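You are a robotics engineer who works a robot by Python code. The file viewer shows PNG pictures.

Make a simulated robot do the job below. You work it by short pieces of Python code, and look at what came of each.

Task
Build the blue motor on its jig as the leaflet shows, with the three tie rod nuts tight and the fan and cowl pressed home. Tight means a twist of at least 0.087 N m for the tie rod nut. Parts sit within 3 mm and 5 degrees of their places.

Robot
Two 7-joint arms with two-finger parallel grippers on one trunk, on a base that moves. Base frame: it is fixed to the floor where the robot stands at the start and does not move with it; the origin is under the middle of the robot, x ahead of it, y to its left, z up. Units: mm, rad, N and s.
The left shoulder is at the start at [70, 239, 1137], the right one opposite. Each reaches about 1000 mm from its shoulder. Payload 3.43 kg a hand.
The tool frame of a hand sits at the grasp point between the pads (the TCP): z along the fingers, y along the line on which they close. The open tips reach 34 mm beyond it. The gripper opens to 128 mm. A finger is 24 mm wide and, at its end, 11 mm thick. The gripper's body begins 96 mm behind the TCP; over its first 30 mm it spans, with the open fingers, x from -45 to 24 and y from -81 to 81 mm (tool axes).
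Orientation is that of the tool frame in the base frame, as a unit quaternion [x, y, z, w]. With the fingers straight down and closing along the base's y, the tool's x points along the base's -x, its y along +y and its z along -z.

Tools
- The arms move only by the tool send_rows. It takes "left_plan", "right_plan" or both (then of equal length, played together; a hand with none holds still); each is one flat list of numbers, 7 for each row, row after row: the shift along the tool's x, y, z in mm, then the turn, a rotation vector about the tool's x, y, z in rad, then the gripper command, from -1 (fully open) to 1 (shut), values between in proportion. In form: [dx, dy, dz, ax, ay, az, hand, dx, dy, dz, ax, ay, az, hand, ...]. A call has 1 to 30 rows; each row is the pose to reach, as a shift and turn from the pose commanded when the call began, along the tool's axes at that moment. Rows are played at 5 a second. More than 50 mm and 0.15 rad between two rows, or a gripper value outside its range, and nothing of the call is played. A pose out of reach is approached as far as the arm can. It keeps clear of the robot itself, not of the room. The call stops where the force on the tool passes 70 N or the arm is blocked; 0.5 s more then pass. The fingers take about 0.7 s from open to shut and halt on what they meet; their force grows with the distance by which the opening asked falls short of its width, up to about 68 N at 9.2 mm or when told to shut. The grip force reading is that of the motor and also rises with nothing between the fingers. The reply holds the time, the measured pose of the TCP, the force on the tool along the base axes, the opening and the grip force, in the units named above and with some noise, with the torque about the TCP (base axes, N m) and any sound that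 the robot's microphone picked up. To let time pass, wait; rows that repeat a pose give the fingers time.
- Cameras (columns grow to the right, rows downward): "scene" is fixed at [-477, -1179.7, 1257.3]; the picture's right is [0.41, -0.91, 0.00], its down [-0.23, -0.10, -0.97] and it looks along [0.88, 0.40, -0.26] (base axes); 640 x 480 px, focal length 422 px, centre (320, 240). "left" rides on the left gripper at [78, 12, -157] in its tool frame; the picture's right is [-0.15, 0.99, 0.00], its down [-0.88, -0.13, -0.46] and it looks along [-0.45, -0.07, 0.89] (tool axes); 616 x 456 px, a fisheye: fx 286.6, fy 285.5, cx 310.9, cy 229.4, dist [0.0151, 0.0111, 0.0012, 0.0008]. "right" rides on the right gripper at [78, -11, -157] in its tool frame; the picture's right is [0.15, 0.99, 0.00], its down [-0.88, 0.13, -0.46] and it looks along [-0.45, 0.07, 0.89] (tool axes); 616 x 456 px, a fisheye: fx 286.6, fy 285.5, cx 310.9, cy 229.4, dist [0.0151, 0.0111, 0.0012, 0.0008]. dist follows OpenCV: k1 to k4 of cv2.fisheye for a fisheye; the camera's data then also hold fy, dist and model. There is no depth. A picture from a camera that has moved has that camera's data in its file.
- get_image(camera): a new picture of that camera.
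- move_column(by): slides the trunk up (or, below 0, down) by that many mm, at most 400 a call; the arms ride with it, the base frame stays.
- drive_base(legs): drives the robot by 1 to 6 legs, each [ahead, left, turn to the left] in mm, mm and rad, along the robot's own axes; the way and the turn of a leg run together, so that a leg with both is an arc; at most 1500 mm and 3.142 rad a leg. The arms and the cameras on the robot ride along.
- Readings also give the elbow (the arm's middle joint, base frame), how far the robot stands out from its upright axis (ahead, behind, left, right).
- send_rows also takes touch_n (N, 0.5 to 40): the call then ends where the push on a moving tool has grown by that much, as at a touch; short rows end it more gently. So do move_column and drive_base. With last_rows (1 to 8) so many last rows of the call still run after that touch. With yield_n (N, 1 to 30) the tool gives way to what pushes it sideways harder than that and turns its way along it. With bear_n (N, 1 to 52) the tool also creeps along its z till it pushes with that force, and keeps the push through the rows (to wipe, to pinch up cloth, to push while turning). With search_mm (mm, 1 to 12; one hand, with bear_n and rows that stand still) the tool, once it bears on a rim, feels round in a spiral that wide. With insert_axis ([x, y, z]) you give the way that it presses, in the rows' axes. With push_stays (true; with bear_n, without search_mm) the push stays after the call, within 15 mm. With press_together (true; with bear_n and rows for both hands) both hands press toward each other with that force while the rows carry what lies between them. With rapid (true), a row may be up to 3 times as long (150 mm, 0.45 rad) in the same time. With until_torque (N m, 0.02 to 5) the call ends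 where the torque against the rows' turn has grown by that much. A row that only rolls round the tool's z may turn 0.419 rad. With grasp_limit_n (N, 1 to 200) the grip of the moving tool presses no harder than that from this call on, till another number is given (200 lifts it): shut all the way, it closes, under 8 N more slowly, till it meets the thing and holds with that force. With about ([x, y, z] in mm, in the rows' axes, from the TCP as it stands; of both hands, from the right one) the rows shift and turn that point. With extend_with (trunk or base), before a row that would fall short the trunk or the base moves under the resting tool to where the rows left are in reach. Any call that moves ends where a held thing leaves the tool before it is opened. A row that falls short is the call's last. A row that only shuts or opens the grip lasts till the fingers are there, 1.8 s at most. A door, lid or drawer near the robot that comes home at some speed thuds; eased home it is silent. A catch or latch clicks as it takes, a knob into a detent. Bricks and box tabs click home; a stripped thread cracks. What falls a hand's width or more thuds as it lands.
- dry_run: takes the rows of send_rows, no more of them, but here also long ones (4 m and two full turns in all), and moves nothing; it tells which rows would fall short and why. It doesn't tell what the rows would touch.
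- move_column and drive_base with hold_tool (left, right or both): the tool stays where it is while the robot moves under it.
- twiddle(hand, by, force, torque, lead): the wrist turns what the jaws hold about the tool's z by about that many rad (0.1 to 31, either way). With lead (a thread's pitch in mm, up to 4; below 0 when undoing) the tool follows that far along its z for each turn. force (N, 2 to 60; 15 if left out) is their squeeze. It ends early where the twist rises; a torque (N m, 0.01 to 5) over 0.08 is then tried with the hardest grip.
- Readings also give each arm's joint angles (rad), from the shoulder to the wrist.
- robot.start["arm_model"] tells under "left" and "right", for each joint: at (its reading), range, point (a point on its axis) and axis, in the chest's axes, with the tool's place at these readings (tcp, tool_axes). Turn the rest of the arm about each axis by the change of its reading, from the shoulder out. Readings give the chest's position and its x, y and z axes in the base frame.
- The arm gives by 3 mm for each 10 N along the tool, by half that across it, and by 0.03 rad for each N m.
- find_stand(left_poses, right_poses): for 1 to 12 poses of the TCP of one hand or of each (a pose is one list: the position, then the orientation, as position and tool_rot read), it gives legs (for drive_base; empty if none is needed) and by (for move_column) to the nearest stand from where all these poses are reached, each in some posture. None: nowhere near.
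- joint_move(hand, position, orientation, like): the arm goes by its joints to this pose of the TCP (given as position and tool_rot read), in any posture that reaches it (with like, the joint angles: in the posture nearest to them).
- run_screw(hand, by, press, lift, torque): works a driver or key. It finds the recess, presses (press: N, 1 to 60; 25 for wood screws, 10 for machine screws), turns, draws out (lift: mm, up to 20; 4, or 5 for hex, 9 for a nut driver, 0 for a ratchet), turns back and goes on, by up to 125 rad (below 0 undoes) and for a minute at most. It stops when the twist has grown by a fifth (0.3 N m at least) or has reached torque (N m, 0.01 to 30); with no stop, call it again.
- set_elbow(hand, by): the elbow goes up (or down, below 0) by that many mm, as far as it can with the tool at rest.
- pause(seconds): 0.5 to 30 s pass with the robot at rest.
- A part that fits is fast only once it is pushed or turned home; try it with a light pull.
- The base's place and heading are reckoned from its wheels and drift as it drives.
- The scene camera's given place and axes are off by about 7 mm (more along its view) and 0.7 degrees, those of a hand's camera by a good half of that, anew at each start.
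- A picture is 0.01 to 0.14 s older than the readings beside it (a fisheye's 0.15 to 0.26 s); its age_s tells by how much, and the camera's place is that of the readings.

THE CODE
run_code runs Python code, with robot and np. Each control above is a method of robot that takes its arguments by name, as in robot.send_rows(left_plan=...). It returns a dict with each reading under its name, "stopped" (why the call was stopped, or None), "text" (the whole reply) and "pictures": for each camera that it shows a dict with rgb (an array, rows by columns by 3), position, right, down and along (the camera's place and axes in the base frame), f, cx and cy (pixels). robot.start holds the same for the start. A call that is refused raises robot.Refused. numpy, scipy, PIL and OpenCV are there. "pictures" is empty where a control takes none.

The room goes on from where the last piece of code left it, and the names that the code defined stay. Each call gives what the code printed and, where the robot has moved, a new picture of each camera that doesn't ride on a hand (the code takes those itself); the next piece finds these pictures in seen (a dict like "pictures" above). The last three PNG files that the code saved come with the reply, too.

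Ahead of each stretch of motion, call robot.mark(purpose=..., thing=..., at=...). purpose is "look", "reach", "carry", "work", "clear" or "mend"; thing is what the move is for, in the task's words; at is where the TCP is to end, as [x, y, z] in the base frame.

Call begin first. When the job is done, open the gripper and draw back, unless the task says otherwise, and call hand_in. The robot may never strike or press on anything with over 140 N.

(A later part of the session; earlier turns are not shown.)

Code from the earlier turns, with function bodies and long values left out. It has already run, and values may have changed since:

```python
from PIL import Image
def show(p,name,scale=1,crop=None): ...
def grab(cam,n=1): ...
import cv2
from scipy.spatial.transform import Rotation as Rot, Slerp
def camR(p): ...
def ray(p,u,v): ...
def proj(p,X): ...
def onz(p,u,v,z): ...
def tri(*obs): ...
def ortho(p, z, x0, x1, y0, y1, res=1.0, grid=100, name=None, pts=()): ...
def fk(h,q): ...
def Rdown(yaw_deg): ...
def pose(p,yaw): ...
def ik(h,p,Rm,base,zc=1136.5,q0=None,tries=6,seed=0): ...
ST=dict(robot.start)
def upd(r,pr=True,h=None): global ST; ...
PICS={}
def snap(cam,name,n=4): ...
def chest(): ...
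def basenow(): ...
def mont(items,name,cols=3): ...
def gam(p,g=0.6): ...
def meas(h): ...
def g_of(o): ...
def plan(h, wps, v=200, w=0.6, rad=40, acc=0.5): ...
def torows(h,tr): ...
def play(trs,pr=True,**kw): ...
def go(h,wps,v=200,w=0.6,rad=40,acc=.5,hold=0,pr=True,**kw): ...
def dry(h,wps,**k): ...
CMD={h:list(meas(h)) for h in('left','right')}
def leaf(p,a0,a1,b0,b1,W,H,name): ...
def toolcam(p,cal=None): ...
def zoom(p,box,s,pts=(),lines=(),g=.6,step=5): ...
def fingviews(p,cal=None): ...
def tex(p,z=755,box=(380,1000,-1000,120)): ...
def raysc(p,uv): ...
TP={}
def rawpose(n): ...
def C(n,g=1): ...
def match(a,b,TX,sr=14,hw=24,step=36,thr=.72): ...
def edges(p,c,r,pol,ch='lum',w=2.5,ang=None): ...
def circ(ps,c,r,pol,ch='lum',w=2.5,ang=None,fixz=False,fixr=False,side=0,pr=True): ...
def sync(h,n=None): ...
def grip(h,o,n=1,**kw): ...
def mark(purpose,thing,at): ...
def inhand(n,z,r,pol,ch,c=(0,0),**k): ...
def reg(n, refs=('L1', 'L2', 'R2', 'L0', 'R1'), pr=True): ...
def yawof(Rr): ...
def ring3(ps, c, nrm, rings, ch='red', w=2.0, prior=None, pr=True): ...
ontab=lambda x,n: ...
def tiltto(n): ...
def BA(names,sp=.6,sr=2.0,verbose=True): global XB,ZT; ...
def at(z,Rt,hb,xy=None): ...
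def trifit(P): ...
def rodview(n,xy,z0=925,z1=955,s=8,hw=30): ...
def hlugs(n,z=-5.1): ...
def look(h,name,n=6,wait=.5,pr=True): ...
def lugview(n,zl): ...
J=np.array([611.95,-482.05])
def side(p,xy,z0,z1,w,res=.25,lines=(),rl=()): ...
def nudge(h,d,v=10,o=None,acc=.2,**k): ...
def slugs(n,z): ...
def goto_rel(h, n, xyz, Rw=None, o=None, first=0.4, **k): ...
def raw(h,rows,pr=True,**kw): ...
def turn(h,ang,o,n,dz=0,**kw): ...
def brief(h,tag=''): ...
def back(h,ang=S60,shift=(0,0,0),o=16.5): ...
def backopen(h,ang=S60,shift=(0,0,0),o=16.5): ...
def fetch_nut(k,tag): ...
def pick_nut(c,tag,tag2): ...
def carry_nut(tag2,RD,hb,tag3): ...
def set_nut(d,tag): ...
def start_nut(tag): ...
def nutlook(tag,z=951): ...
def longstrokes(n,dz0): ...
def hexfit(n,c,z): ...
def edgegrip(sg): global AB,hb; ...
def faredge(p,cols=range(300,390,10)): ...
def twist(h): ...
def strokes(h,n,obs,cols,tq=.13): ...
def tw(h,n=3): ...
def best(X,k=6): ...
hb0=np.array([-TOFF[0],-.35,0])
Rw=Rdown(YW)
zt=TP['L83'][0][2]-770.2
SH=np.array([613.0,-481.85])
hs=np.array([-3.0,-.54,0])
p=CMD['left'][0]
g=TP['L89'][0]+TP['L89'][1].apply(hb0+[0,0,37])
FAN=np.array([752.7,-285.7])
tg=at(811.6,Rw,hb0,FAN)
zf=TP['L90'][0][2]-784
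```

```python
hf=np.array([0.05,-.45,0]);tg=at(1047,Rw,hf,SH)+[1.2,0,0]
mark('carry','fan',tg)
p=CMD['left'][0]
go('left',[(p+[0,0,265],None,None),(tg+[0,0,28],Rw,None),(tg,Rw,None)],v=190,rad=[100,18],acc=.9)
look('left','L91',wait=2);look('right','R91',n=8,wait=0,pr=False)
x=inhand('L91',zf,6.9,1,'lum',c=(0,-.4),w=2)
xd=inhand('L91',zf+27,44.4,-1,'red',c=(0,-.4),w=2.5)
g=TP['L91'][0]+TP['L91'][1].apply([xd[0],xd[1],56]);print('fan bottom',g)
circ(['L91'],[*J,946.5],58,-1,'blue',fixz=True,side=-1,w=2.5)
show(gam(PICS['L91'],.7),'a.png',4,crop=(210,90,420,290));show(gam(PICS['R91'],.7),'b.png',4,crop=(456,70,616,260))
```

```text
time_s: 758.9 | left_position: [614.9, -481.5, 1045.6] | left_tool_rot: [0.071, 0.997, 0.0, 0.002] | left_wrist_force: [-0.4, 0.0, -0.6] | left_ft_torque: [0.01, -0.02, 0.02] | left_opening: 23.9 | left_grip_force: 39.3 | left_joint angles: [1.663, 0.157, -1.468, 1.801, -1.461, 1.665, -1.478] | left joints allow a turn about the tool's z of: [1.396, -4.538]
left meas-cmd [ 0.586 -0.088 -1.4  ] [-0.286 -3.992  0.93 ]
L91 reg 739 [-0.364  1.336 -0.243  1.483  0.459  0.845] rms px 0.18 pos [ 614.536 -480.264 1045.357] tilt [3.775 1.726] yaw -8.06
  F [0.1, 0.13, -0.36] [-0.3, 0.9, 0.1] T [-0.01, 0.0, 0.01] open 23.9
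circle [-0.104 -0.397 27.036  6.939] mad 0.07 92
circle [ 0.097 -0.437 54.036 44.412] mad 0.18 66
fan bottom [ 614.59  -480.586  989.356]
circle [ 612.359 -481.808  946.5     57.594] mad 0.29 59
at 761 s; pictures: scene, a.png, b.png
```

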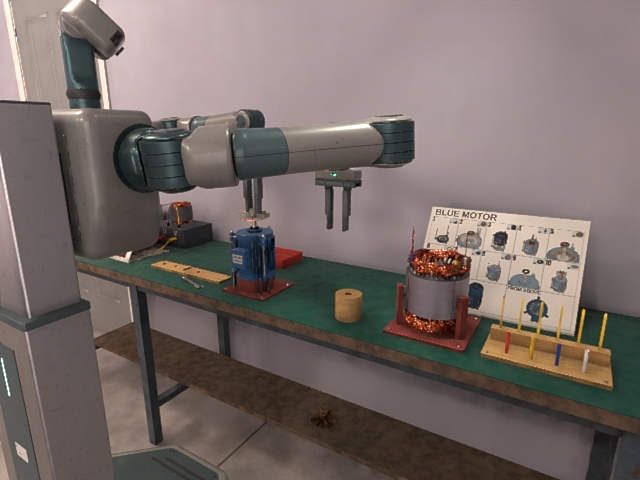

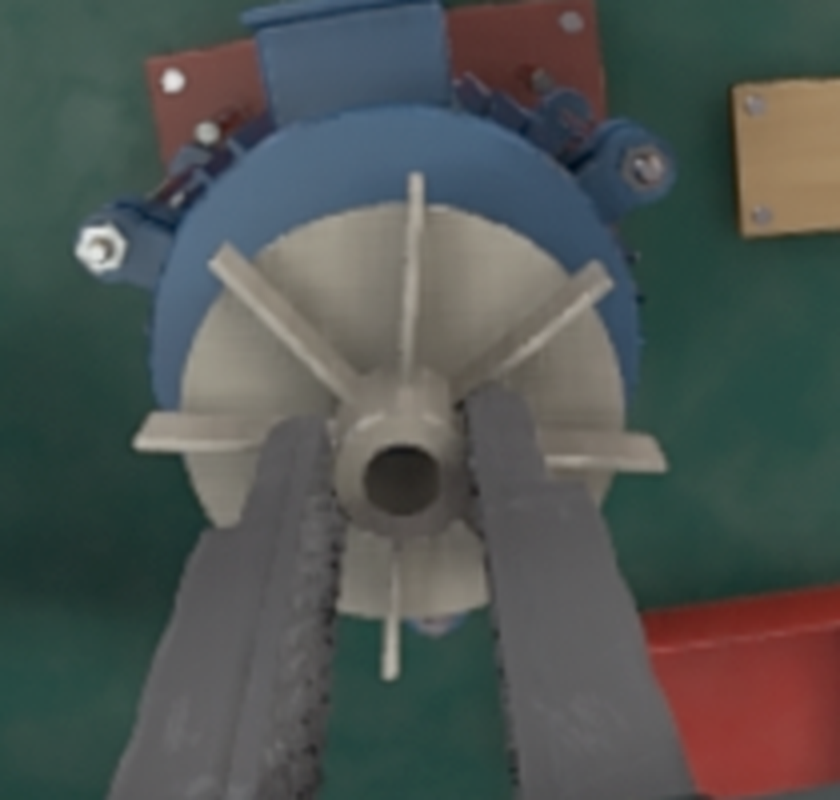

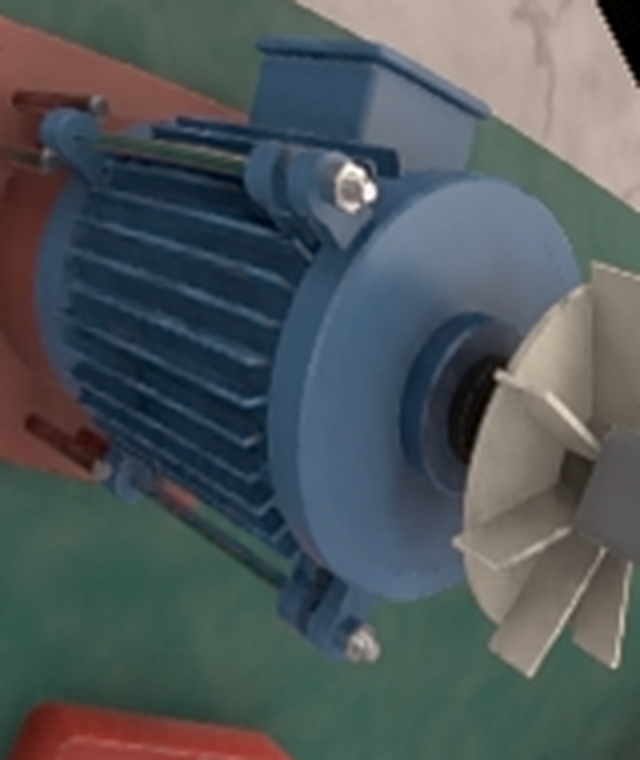

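```python
mark('work','fan',at(1018,Rw,hf,SH))
nudge('left',[-1.6,-1.3,-3.5],v=10,pr=False);brief('left')
r=raw('left',[[0,0,0,0,0,0,0]]*10,bear_n=16,search_mm=2.5)
look('left','L92',wait=.5);look('right','R92',n=8,wait=0,pr=False)
x=inhand('L92',zf,6.9,1,'lum',c=(0,-.4),w=2)
xd=inhand('L92',zf+27,44.4,-1,'red',c=(0,-.4),w=2.5)
g=TP['L92'][0]+TP['L92'][1].apply([xd[0],xd[1],56]);print('fan bottom',g)
show(gam(PICS['L92'],.7),'a.png',4,crop=(210,90,420,290));show(gam(PICS['R92'],.7),'b.png',4,crop=(456,70,616,260))
```

```text
t 762.1 [614.2, -481.1, 1043.4] yaw -8.1 F [-0.1, 1.3, 0.4] T [0.0, 0.0, 0.0] o 23.9 39.2  
time_s: 765.3 | left_position: [614.8, -482.3, 1020.6] | left_tool_rot: [0.071, 0.998, 0.001, 0.001] | left_wrist_force: [-0.7, -0.5, 0.5] | left_mean force: [-0.11, -1.59, 2.08] | left_ft_torque: [-0.03, 0.05, 0.0] | left_opening: 23.9 | left_grip_force: 38.9 | left_joint angles: [1.628, 0.155, -1.494, 1.81, -1.501, 1.641, -1.473] | left joints allow a turn about the tool's z of: [1.396, -4.538] | the left tool went since the first touch: [0.4, -0.9, -0.8] | heard: snap | stopped in row 10 (left hand): it sank and bears again, or is held from two sides; the commanded pose is now the measured one
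L92 reg 719 [-0.952  0.708 -1.042 -0.714  0.113  0.911] rms px 0.18 pos [ 613.648 -481.692 1019.558] tilt [2.411 2.069] yaw -8.04
  F [-0.76, -0.48, 0.45] [-0.4, 0.4, 0.2] T [0.02, 0.04, 0.02] open 23.9
circle [-0.086 -0.305 27.036  7.005] mad 0.08 91
circle [ 0.246 -0.374 54.036 44.289] mad 0.16 65
fan bottom [ 613.488 -481.912  963.557]
at 766 s; pictures: scene, a.png, b.png
```

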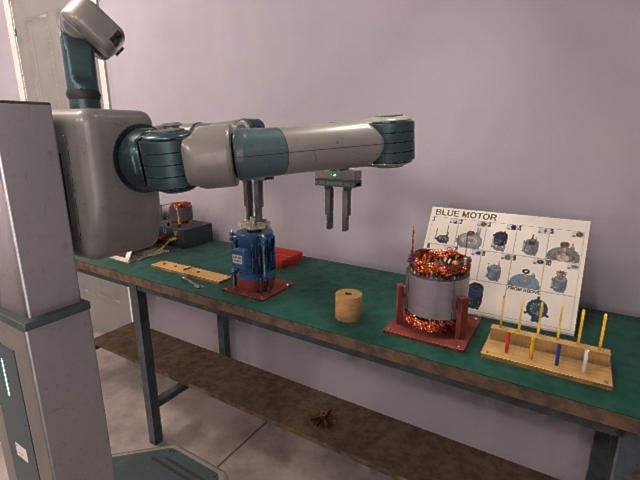

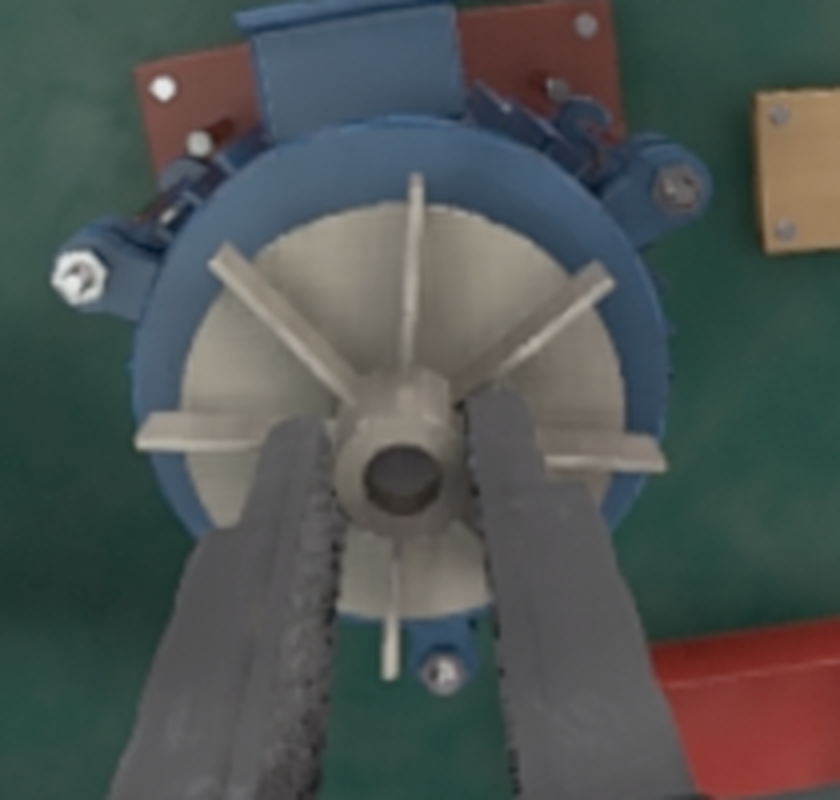

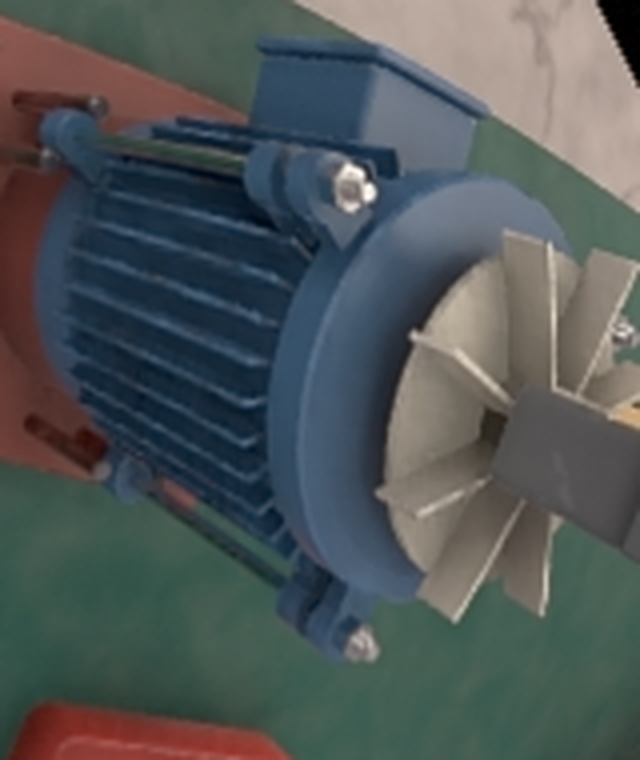

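```python
mark('work','fan',CMD['left'][0])
z0=meas('left')[0].copy();p=CMD['left'][0].copy()
r=nudge('left',[0,0,-12],v=12,touch_n=28);print(r['text'].count('heard'))
look('left','L93',wait=.5)
r=nudge('left',[0,0,2.6],v=5,hold=3)
look('left','L94',wait=0)
for n in('L93','L94'):
    xd=inhand(n,zf+27,44.4,-1,'red',c=(0,-.4),w=2.5)
```

```text
time_s: 767.4 | left_position: [614.8, -482.6, 1019.4] | left_tool_rot: [0.071, 0.998, 0.0, 0.003] | left_wrist_force: [-1.4, 1.7, 27.3] | left_ft_torque: [0.11, 0.12, 0.03] | left_opening: 23.9 | left_grip_force: 38.9 | left_joint angles: [1.625, 0.152, -1.496, 1.803, -1.506, 1.639, -1.477] | left joints allow a turn about the tool's z of: [1.396, -4.538]
left meas-cmd [ 0.  -0.3 10.8] [-0.429 -5.982  1.072]
0
L93 reg 718 [-1.295  0.3   -0.031  0.421  0.993  1.932] rms px 0.18 pos [ 613.605 -482.5   1019.369] tilt [ 5.63  -0.158] yaw -7.96
  F [-0.99, 2.16, 27.3] [-1.0, 2.4, 27.1] T [0.13, 0.05, 0.0] open 23.9
time_s: 769.4 | left_position: [614.8, -482.3, 1019.4] | left_tool_rot: [0.07, 0.998, -0.002, 0.003] | left_wrist_force: [-1.3, 1.4, 21.8] | left_mean force: [-0.9, 0.57, 22.01] | left_ft_torque: [0.05, 0.06, 0.05] | left_opening: 23.9 | left_grip_force: 38.7 | left_joint angles: [1.625, 0.155, -1.494, 1.808, -1.508, 1.639, -1.475] | left joints allow a turn about the tool's z of: [1.396, -4.538]
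left meas-cmd [0.  0.  8.2] [-4.417 -5.696  3.066]
L94 reg 721 [-1.239  0.235 -0.04   0.832 -0.191  0.499] rms px 0.18 pos [ 613.561 -482.065 1019.36 ] tilt [ 6.096 -2.077] yaw -8.02
  F [-0.9, 0.57, 22.01] [-1.3, 1.4, 21.8] T [0.05, 0.06, 0.05] open 23.9
circle [ 0.249 -0.208 54.036 44.401] mad 0.16 66
circle [ 0.278 -0.148 54.036 44.329] mad 0.11 65
at 769 s; pictures: scene
```

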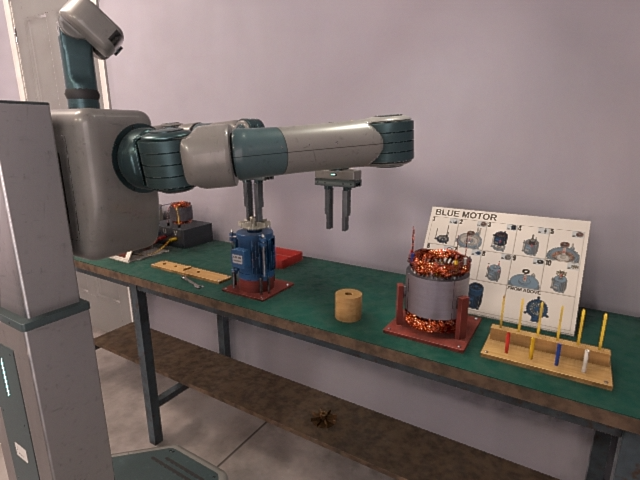

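```python
r=nudge('left',[0,0,10.8],v=10,hold=4)
look('left','L95',wait=.5)
xd=inhand('L95',zf+27,44.4,-1,'red',c=(0,-.4),w=2.5)
```

```text
time_s: 771.7 | left_position: [614.8, -482.1, 1019.4] | left_tool_rot: [0.07, 0.998, -0.001, 0.003] | left_wrist_force: [0.6, -0.5, -7.8] | left_mean force: [0.32, -0.86, -6.6] | left_ft_torque: [-0.13, -0.05, -0.05] | left_opening: 23.9 | left_grip_force: 38.3 | left_joint angles: [1.627, 0.157, -1.492, 1.817, -1.506, 1.639, -1.468] | left joints allow a turn about the tool's z of: [1.396, -4.538]
left meas-cmd [ 0.   0.2 -2.6] [-2.423 -5.839  3.066]
L95 reg 718 [-1.214  0.37  -0.042 -0.477  0.334  0.36 ] rms px 0.18 pos [ 613.586 -481.73  1019.358] tilt [ 5.185 -2.602] yaw -8.04
  F [0.02, -0.47, -7.22] [-0.1, -0.9, -7.1] T [-0.19, -0.08, 0.0] open 23.9
circle [ 0.207 -0.203 54.036 44.302] mad 0.12 65
at 772 s; pictures: scene
```

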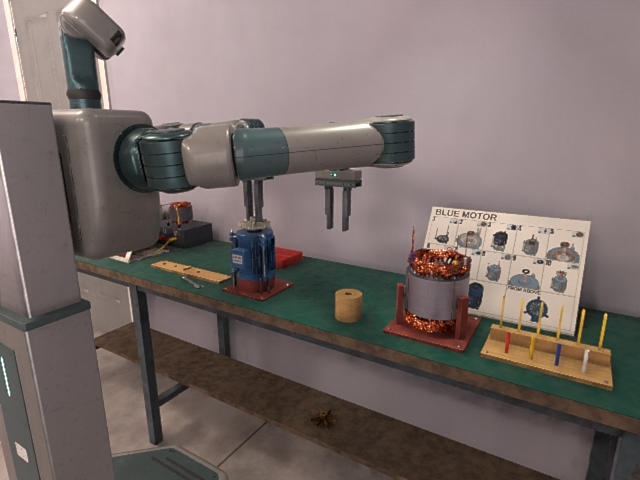

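```python
print([(n,np.round(p['position']).tolist(),p['base']) for n,p in list(PICS.items())[:22]])
X=np.array([790,620,800.]);L=[]
for n,p in PICS.items():
    q=p if p.get('cam')=='scene' else C(n)
    uv=proj(q,X)
    if (X-q['position'])@q['along']>0 and 5<uv[0]<611 and 5<uv[1]<450 and (p.get('cam')=='scene' or np.hypot(uv[0]-311,uv[1]-229)<315): L.append((n,np.round(uv).tolist(),round(np.linalg.norm(q['position']-X))))
print(L)
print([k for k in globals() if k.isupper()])
```

```text
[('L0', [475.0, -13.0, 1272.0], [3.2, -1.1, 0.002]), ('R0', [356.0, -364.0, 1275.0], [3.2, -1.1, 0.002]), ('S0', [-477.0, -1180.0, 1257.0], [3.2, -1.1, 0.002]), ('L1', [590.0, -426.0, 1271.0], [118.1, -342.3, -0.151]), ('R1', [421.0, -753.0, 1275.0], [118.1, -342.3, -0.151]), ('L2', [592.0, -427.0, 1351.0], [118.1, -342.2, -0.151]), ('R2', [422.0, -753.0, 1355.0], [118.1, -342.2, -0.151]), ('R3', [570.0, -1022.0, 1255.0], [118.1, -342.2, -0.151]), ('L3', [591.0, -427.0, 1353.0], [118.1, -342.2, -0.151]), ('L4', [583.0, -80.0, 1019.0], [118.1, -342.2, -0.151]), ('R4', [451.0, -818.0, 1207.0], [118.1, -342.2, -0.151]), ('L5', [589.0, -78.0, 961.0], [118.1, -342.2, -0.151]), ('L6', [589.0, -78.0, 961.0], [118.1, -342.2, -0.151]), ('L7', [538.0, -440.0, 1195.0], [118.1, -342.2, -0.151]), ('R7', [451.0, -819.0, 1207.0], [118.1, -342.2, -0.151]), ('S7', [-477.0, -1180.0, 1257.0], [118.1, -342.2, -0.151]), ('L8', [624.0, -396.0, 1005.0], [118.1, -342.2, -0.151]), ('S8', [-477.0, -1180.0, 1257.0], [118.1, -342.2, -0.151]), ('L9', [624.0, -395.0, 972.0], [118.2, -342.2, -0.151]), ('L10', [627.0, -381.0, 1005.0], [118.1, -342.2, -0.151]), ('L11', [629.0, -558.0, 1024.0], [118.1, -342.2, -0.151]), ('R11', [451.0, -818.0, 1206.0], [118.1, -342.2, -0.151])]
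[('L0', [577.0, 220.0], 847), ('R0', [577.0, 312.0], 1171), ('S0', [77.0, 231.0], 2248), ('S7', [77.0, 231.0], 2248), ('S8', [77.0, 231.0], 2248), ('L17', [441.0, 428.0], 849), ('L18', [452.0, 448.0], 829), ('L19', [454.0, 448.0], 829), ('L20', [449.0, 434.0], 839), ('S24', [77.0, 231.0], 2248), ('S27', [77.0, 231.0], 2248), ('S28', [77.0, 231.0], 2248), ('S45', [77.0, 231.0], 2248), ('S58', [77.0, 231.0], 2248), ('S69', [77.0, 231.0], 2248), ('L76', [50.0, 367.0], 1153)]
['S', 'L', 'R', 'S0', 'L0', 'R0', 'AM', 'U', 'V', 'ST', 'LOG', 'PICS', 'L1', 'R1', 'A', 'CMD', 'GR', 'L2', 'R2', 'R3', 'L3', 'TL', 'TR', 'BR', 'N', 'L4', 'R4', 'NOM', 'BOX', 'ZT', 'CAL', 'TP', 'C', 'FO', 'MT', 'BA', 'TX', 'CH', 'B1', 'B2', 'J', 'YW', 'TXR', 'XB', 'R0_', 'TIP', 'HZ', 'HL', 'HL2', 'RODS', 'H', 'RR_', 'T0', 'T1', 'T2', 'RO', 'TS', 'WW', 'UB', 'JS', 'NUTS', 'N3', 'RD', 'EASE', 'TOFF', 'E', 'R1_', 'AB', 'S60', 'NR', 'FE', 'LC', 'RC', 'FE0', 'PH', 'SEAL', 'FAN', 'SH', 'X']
at 772 s; pictures: none, as the robot has not moved
```

```python
def persp(p,target,fov,W=900,H=700,up=(0,0,1)):
    a=np.array(target,float)-p['position'];a/=np.linalg.norm(a);r=np.cross(a,up);r/=np.linalg.norm(r);d=np.cross(a,r);f=W/2/np.tan(np.radians(fov/2))
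    u,v=np.meshgrid(np.arange(W)-W/2,np.arange(H)-H/2);X=p['position']+100*(a+u[...,None]/f*r+v[...,None]/f*d);uv=proj(p,X).astype(np.float32)
    return dict(rgb=cv2.remap(p['rgb'],uv[...,0],uv[...,1],cv2.INTER_CUBIC),position=p['position'],right=r,down=d,along=a,f=f,cx=W/2,cy=H/2)
P1=persp(C('L0',.7),[760,480,820],60)
show(P1,'a.png')
mont([zoom(PICS['S0'],(40,170,200,290),6,g=.8,step=10)],'b.png')
show(gam(PICS['R3'],.9),'c.png',2)
```

```text
at 772 s; pictures: a.png, b.png, c.png
```

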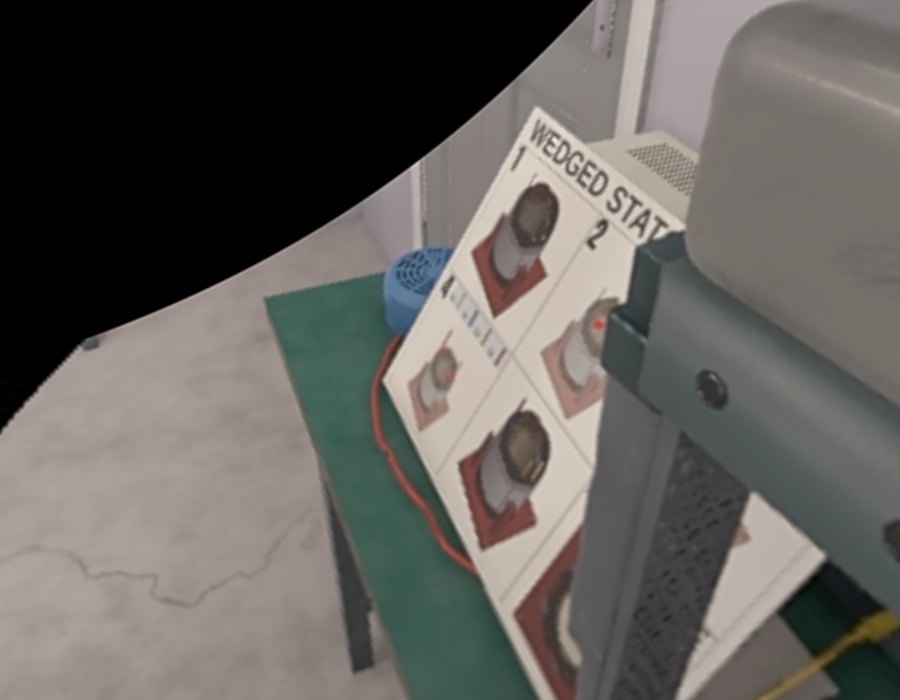

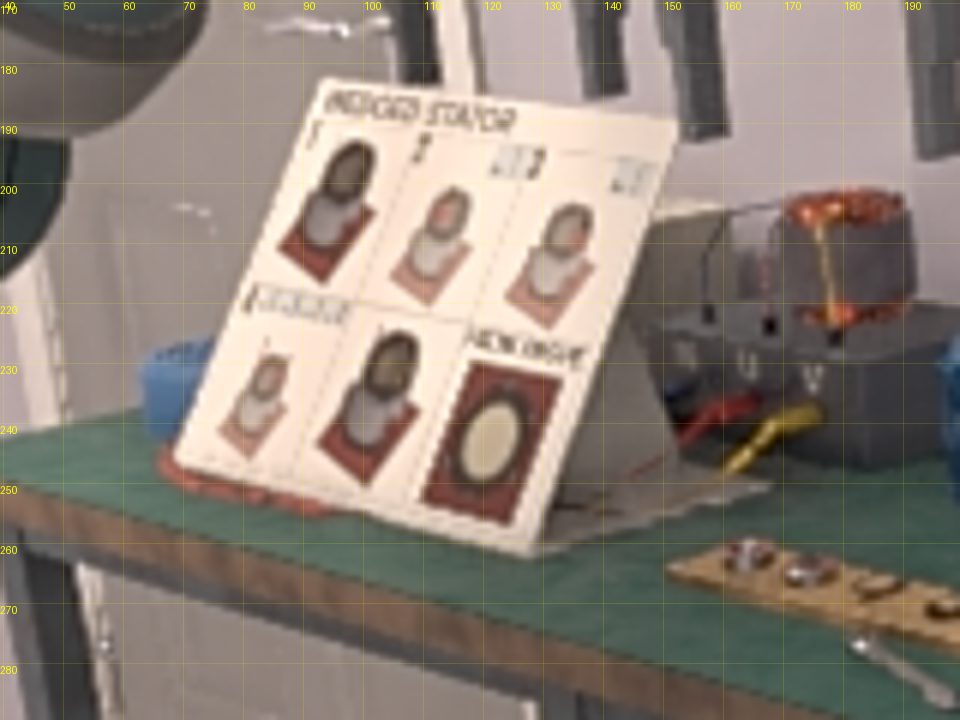

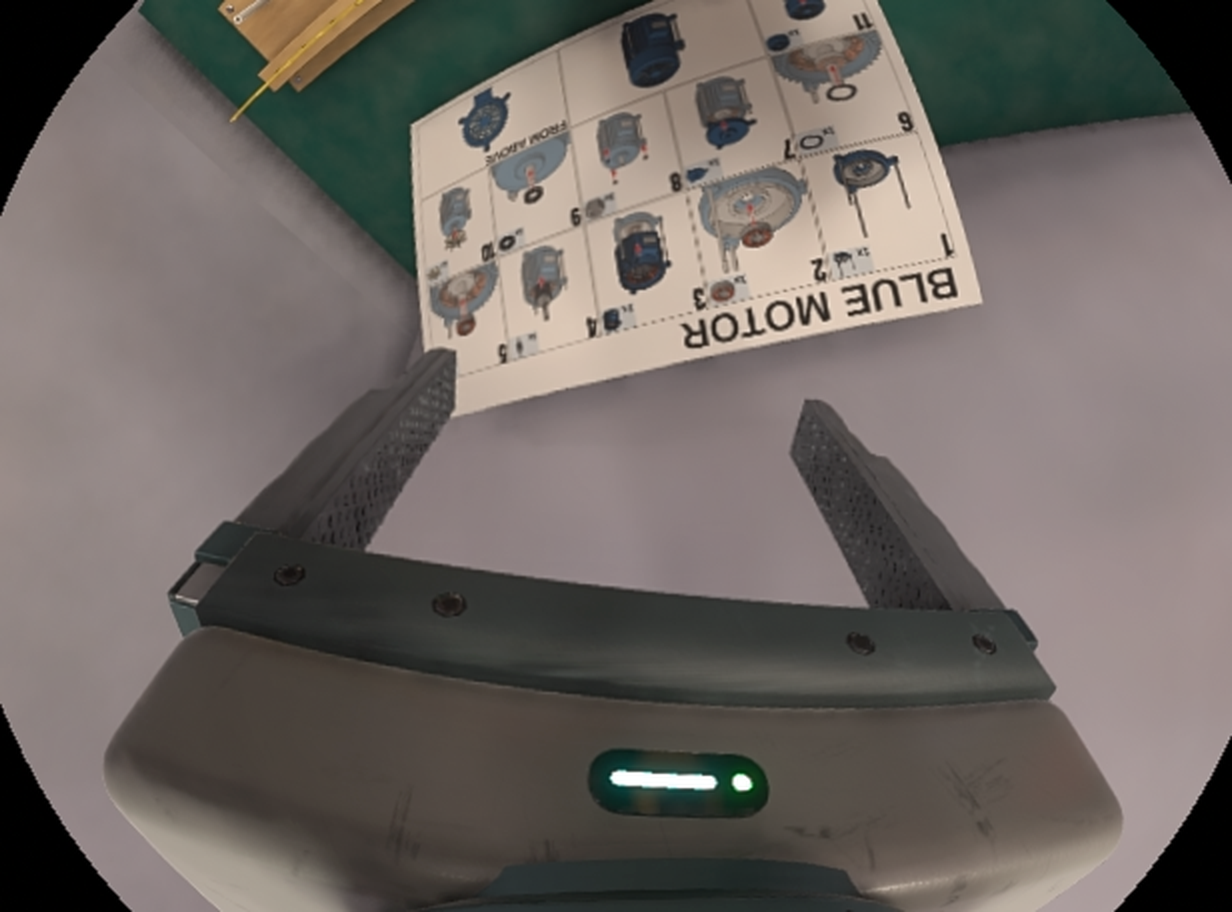

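```python
S0p=PICS['S0']
print('TL',tri((P1,536,105),(S0p,92,182)))
print('BL',tri((P1,384,383),(S0p,67,246)),onz(P1,384,383,756),onz(S0p,67,246,756))
print('BR',onz(S0p,127,262,756))
print('bench corner',onz(P1,264,297,755),onz(P1,390,640,755))
print('cowl left top',tri((P1,385,275),(S0p,62,230)),'bottom',onz(P1,390,328,755),onz(P1,402,335,755))
for z in(805,815,825): print(z,'cowl top centre',onz(P1,428,268,z),'left',onz(P1,386,272,z),'far',onz(P1,428,247,z))
print('instr',onz(P1,590,142,950),onz(P1,660,130,950))
its=[]
for n in ['R3','R2','R1','R4','R80','R31']:
    for tgt in ([735,-1000,790],):
        its.append(Image.fromarray(persp(C(n,.8),[745,-1080,820],60,600,450)['rgb']))
mont(its,'a.png')
```

```text
TL (array([ 846.51 ,  519.57 , 1024.505]), [21.1, 4.46])
BL (array([705.753, 552.687, 754.67 ]), [16.74, 4.48]) [716.025 536.557 756.   ] [700.189 573.735 756.   ]
BR [640.161 144.47  756.   ]
bench corner [663.895 743.846 755.   ] [593.7  281.33 755.  ]
cowl left top (array([768.146, 666.027, 801.3  ]), [14.0, 3.91]) bottom [763.3   616.804 755.   ] [768.877 598.93  755.   ]
805 cowl top centre [821.43  633.557 805.   ] left [777.719 649.706 805.   ] far [842.971 672.426 805.   ]
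815 cowl top centre [814.033 619.845 815.   ] left [771.256 635.649 815.   ] far [835.113 657.883 815.   ]
825 cowl top centre [806.636 606.133 825.   ] left [764.792 621.592 825.   ] far [827.256 643.341 825.   ]
instr [964.826 555.164 950.   ] [1045.043  542.423  950.   ]
at 772 s; pictures: a.png
```

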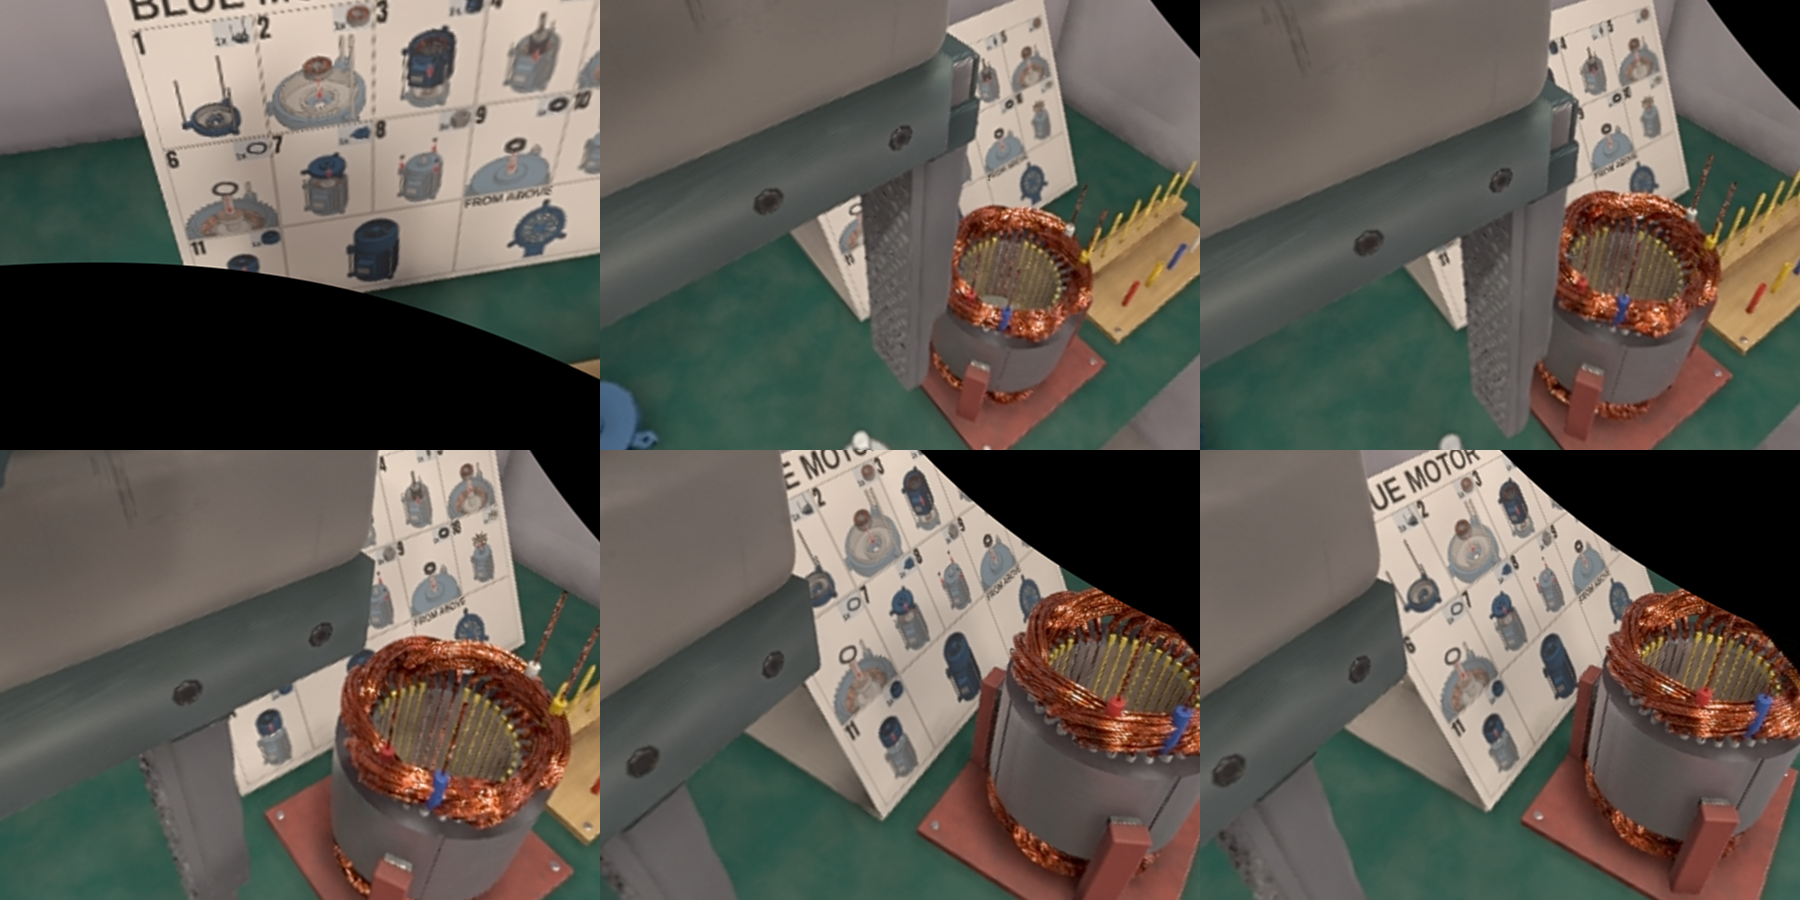

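```python
hd=ST['robot x, y, heading'][2];DV=400*np.array([-np.sin(hd),np.cos(hd),0]);COWL=np.array([815,620.])
pre=np.r_[COWL,1100]-DV;print(pre)
p=meas('left')[0];pr_=CMD['right'][0]
WL=[(p+[0,0,75],None,45),([670,-300,1105],Rdown(75),70),([720,-40,1105],Rdown(170),100),(pre,Rdown(261.8),128)]
WR=[([610,-745,1090],None,None)]
dry('left',WL,v=220,w=.72,rad=[40,100,100]);dry('right',WR)
print(robot.find_stand(left_poses=[[815,620,825,*Rdown(261.8).as_quat()],[815,620,1150,*Rdown(261.8).as_quat()]])['text'])
```

```text
[ 754.829  224.552 1100.   ]
30 left hand would fall short: row 21, 22, 23, 24, 25, 26, 27, 28, 29, 30 (row 21: joint 6, 7 at its end (1 is at the shoulder); short by 9.0 mm and 2.391 rad; another posture of the arm reaches the last pose; with extend_with the robot looks for a place from which the rows are in reach)
5 every row is in reach
legs: [[75.0, 375.0, 0.0]]
by: 0.0
at 772 s; pictures: scene
```

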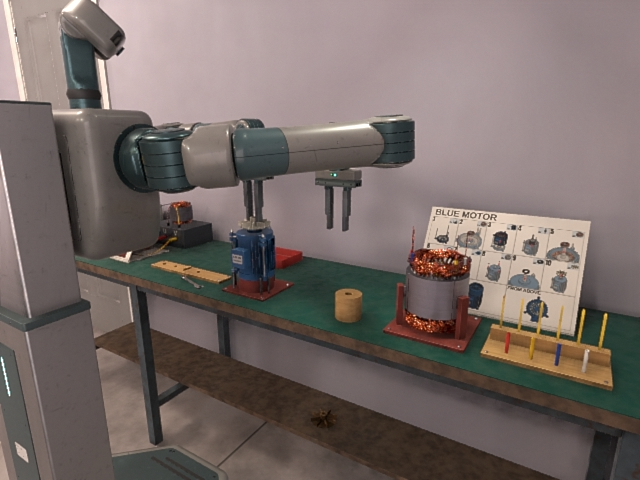

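```python
def torows(h,tr):
    p0,R0_=CMD[h];out=[];pv=np.zeros(3)
    for p,Rr,o in tr:
        v=(R0_.inv()*Rr).as_rotvec();n=np.linalg.norm(v)
        if n>1e-6:
            v2=v*(n-2*np.pi)/n
            if np.linalg.norm(v2-pv)<np.linalg.norm(v-pv): v=v2
        pv=v;out+=list(R0_.inv().apply(p-p0))+list(v)+[g_of(o)]
    return [float(x) for x in out]
print([j['range'] for j in robot.start['arm_model']['left']['joints']] if 'joints' in robot.start['arm_model']['left'] else robot.start['arm_model']['left'])
for D in(400,450,520):
    DV=D*np.array([-np.sin(hd),np.cos(hd),0]);pre=np.r_[COWL,1090]-DV
    WL=[(p+[0,0,70],None,45),([660,-300,1090],Rdown(75),70),([700,-60,1090],Rdown(170),100),(pre,Rdown(261.8),128)]
    print(D,pre,end=' ');dry('left',WL+[(pre-[0,0,285],None,None)],v=220,w=.72,rad=[40,100,100,0])
```

```text
{'at': [1.79961, 0.19111, -1.29224, 1.58877, -1.33186, 1.88024, -1.67552], 'range': [[-1.15192, 2.96706], [-0.40143, 2.56563], [-2.56563, 2.56563], [0.03491, 2.51327], [-2.86234, 2.86234], [-2.00713, 2.00713], [-3.00197, 3.00197]], 'point': [[65.9, 164.9, 0.4], [65.9, 241.1, 0.3], [188.7, 265.5, 29.3], [479.0, 291.8, 107.1], [520.7, 195.5, 147.7], [543.0, -21.2, 218.0], [543.3, -21.3, 163.0]], 'axis': [[0.0, -1.0, 0.0014], [-0.2303, 0.0014, 0.9731], [-0.9554, -0.1903, -0.2258], [0.2722, -0.2713, -0.9232], [-0.0973, 0.9467, -0.3069], [0.9945, 0.1042, 0.0062], [-0.0065, 0.0019, 1.0]], 'slides': [False, False, False, False, False, False, False], 'tcp': [544.5, -21.7, -18.0], 'tool_axes': [[-1.0, 0.0002, -0.0065], [0.0003, 1.0, -0.0019], [0.0065, -0.0019, -1.0]]}
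400 [ 754.829  224.552 1090.   ] 30 every row is in reach
450 [ 747.308  175.12  1090.   ] 30 every row is in reach
520 [ 736.778  105.917 1090.   ] 30 every row is in reach
at 772 s; pictures: scene
```

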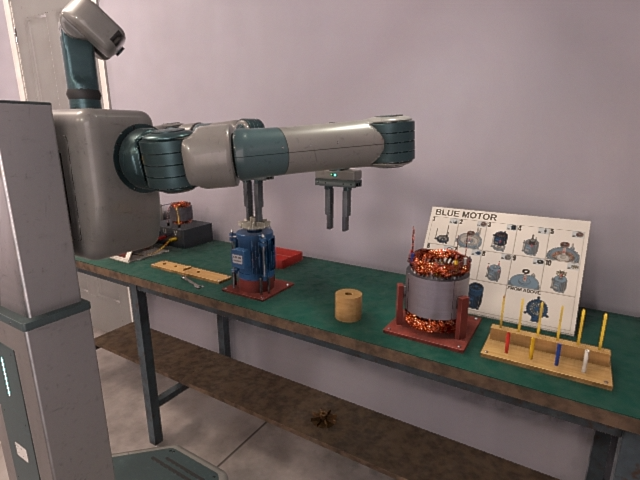

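```python
D=450;DV=D*np.array([-np.sin(hd),np.cos(hd),0]);pre=np.r_[COWL+[-10,0],1115]-DV
mark('clear','fan',p+[0,0,70])
grip('left',42,pr=False)
mark('reach','cowl',pre)
WL=[(p+[0,0,85],None,45),([660,-300,1115],Rdown(75),70),([700,-60,1115],Rdown(170),100),(pre,Rdown(261.8),128)]
tl=plan('left',WL,v=230,w=.73,rad=[50,100,100],acc=.5);tr=plan('right',[([610,-745,1090],None,None)],v=60,acc=.6);print(len(tl),len(tr))
r=play({'left':tl,'right':tr})
snap('left','L96',4);show(gam(PICS['L96'],.7),'a.png',1.6)
```

```text
37 11
time_s: 783.3 | left_position: [734.2, 175.4, 1114.5] | left_tool_rot: [0.756, 0.655, 0.0, 0.001] | left_wrist_force: [0.5, 0.7, 0.3] | left_ft_torque: [0.01, 0.0, 0.04] | left_opening: 126.3 | left_grip_force: 0.1 | left_joint angles: [1.969, 1.316, -1.681, 1.543, -1.477, 1.843, 1.813] | right_position: [610.1, -745.6, 1088.5] | right_tool_rot: [0.068, 0.998, 0.0, -0.003] | right_wrist_force: [0.1, -0.1, 0.8] | right_ft_torque: [0.04, -0.01, -0.03] | right_opening: 40.0 | right_grip_force: 0.0 | right_joint angles: [1.819, 0.998, -1.569, 1.946, -1.365, 1.716, -2.192] | left joints allow a turn about the tool's z of: [4.712, -1.047] | right joints allow a turn about the tool's z of: [5.236, -0.698]
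left meas-cmd [-3.108  0.28  -0.5  ] [-1.511 -1.309  0.2  ]
right meas-cmd [ 0.1 -0.6 -1.5] [0.418 5.983 3.564]
at 783 s; pictures: scene, a.png
```

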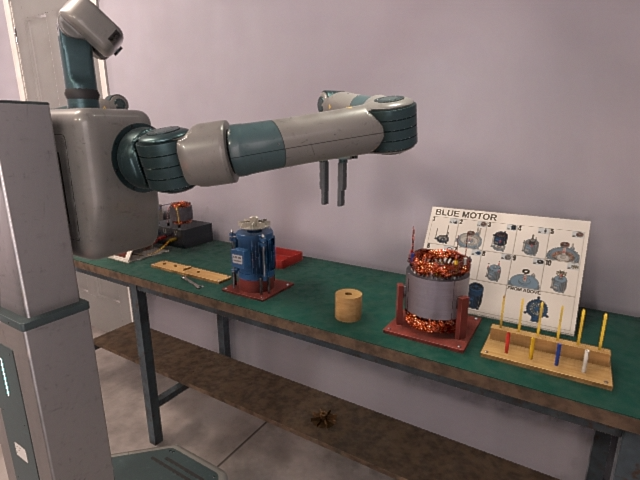

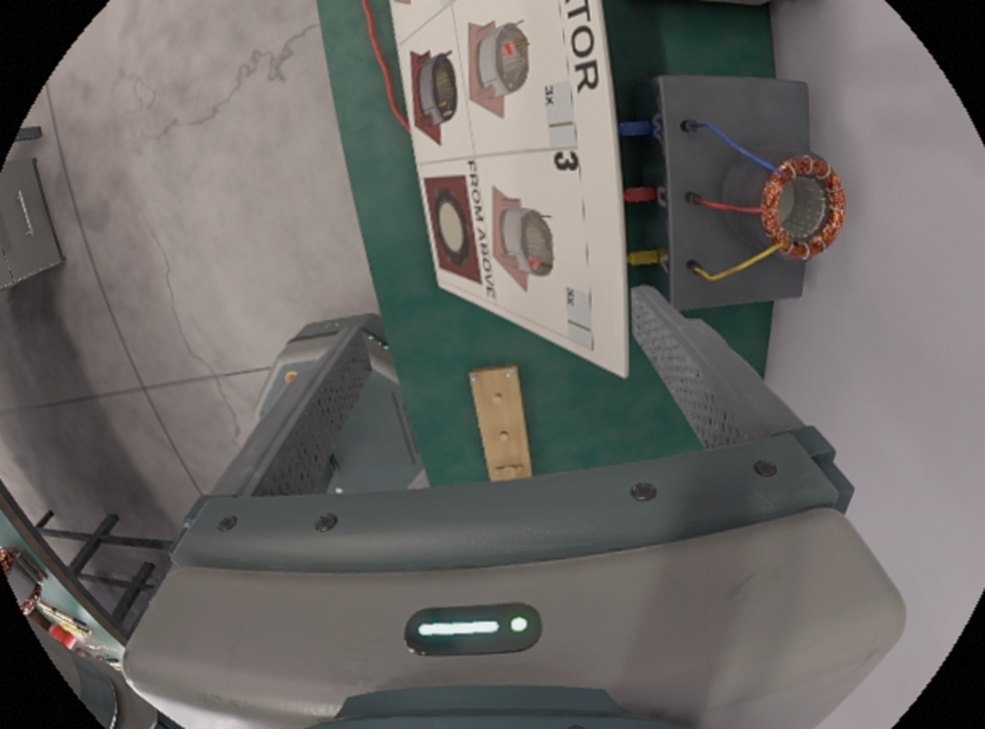

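```python
trc=tri((C('L96'),392,235.6),(S0p,151,190));print('TR',trc, 'BR',onz(C('L96'),438/1.6,286/1.6,756))
snap('right','R96',6);reg('R96')
if trc[0][2]<1045:
    mark('reach','cowl',pre+DV)
    b0=np.array(ST['robot x, y, heading']);c0={h:list(CMD[h]) for h in CMD}
    upd(robot.drive_base(legs=[[0,450,0]]))
    b1=np.array(ST['robot x, y, heading']);print(b1)
    def ride(b0,b1):
        Rz=Rot.from_euler('z',b1[2]-b0[2])
        for h in('left','right'):
            CMD[h]=[Rz.apply(CMD[h][0]-np.r_[b0[:2],0])+np.r_[b1[:2],0],Rz*CMD[h][1]];print(h,meas(h)[0]-CMD[h][0])
    ride(b0,b1)
    upd(robot.pause(seconds=.5),False)
    snap('left','L97',8);snap('right','R97',6);show(gam(PICS['L97'],.7),'a.png',1.8);show(gam(PICS['R97'],.7),'b.png',1.3)
```

```text
TR (array([ 785.447,  113.018, 1027.39 ]), [15.32, 3.92]) BR [645.132 119.231 756.   ]
R96 reg 660 [-0.572  0.512 -1.628  0.609  0.954 -0.761] rms px 0.19 pos [ 609.528 -745.088 1086.872] tilt [-6.303  1.046] yaw -7.78
time_s: 786.4 | left_position: [804.7, 607.7, 1113.3] | left_tool_rot: [0.758, 0.653, 0.0, 0.001] | left_wrist_force: [0.4, 0.2, -0.4] | left_ft_torque: [-0.06, 0.03, 0.03] | left_opening: 126.3 | left_grip_force: 0.0 | left_joint angles: [1.969, 1.316, -1.681, 1.543, -1.478, 1.843, 1.812] | right_position: [674.5, -314.3, 1087.2] | right_tool_rot: [0.07, 0.998, 0.001, -0.003] | right_wrist_force: [0.4, -0.1, -0.1] | right_ft_torque: [0.0, 0.04, 0.0] | right_opening: 40.0 | right_grip_force: 0.1 | right_joint angles: [1.819, 0.998, -1.569, 1.946, -1.365, 1.716, -2.192]
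[190.     89.2    -0.154]
left [-6.057  3.039 -1.7  ]
right [-6.189  0.774 -2.8  ]
at 787 s; pictures: scene, a.png, b.png
```

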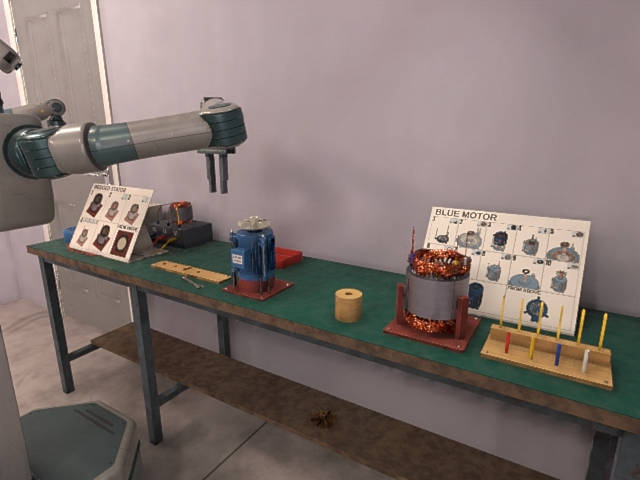

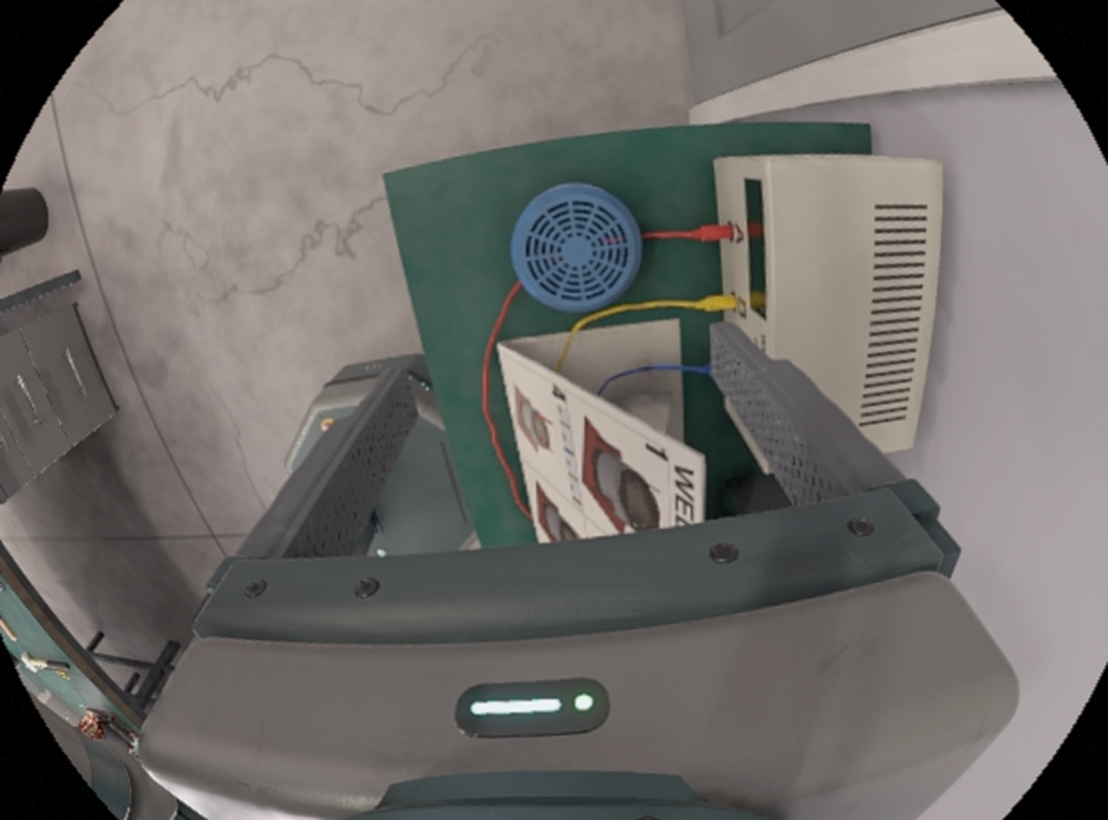

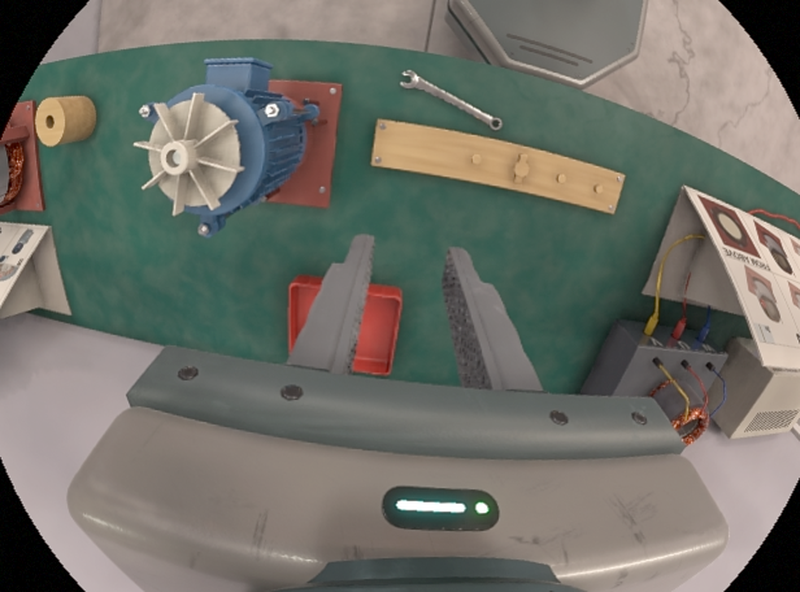

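```python
q=C('L97')
for z in(800,815):
    c=onz(q,576/1.8,248/1.8,z);x=circ(['L97'],c,58,-1,'blue',fixz=True,w=5)
print('leaflet BL',onz(q,498/1.8,343/1.8,756),'foot',onz(q,679/1.8,320/1.8,756),'TL',onz(q,705/1.8,455/1.8,1025))
print('TL tri',tri((q,705/1.8,455/1.8),(P1,536,105)),'BL',tri((q,498/1.8,343/1.8),(P1,384,383)),'corner',tri((q,384/1.8,175/1.8),(P1,264,297)))
print('cowl top',tri((q,576/1.8,250/1.8),(P1,428,268)))
print('instr foot',onz(q,714/1.8,158/1.8,756),'top front',onz(q,768/1.8,157/1.8,950))
mont([(C('L97',.7),[*x[:2],815],80,[(*x[:2],x[3])]),(C('L97',.7),[*x[:2],756],160,[(*x[:2],x[3])]),side(C('L0',.7),x[:2],730,870,80,res=.3)],'a.png')
```

```text
circle [820.298 605.372 800.     59.883] mad 0.34 92
circle [820.494 607.838 815.     57.968] mad 0.35 92
leaflet BL [711.889 526.598 756.   ] foot [903.114 495.88  756.   ] TL [ 862.601  508.647 1025.   ]
TL tri (array([ 861.765,  508.689, 1023.936]), [1.07, 1.38]) BL (array([713.091, 528.906, 763.06 ]), [0.22, 0.42]) corner (array([662.331, 733.706, 761.36 ]), [0.57, 0.92])
cowl top (array([815.288, 610.528, 820.342]), [3.53, 5.18])
instr foot [977.721 652.533 756.   ] top front [956.611 657.401 950.   ]
at 787 s; pictures: a.png
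```

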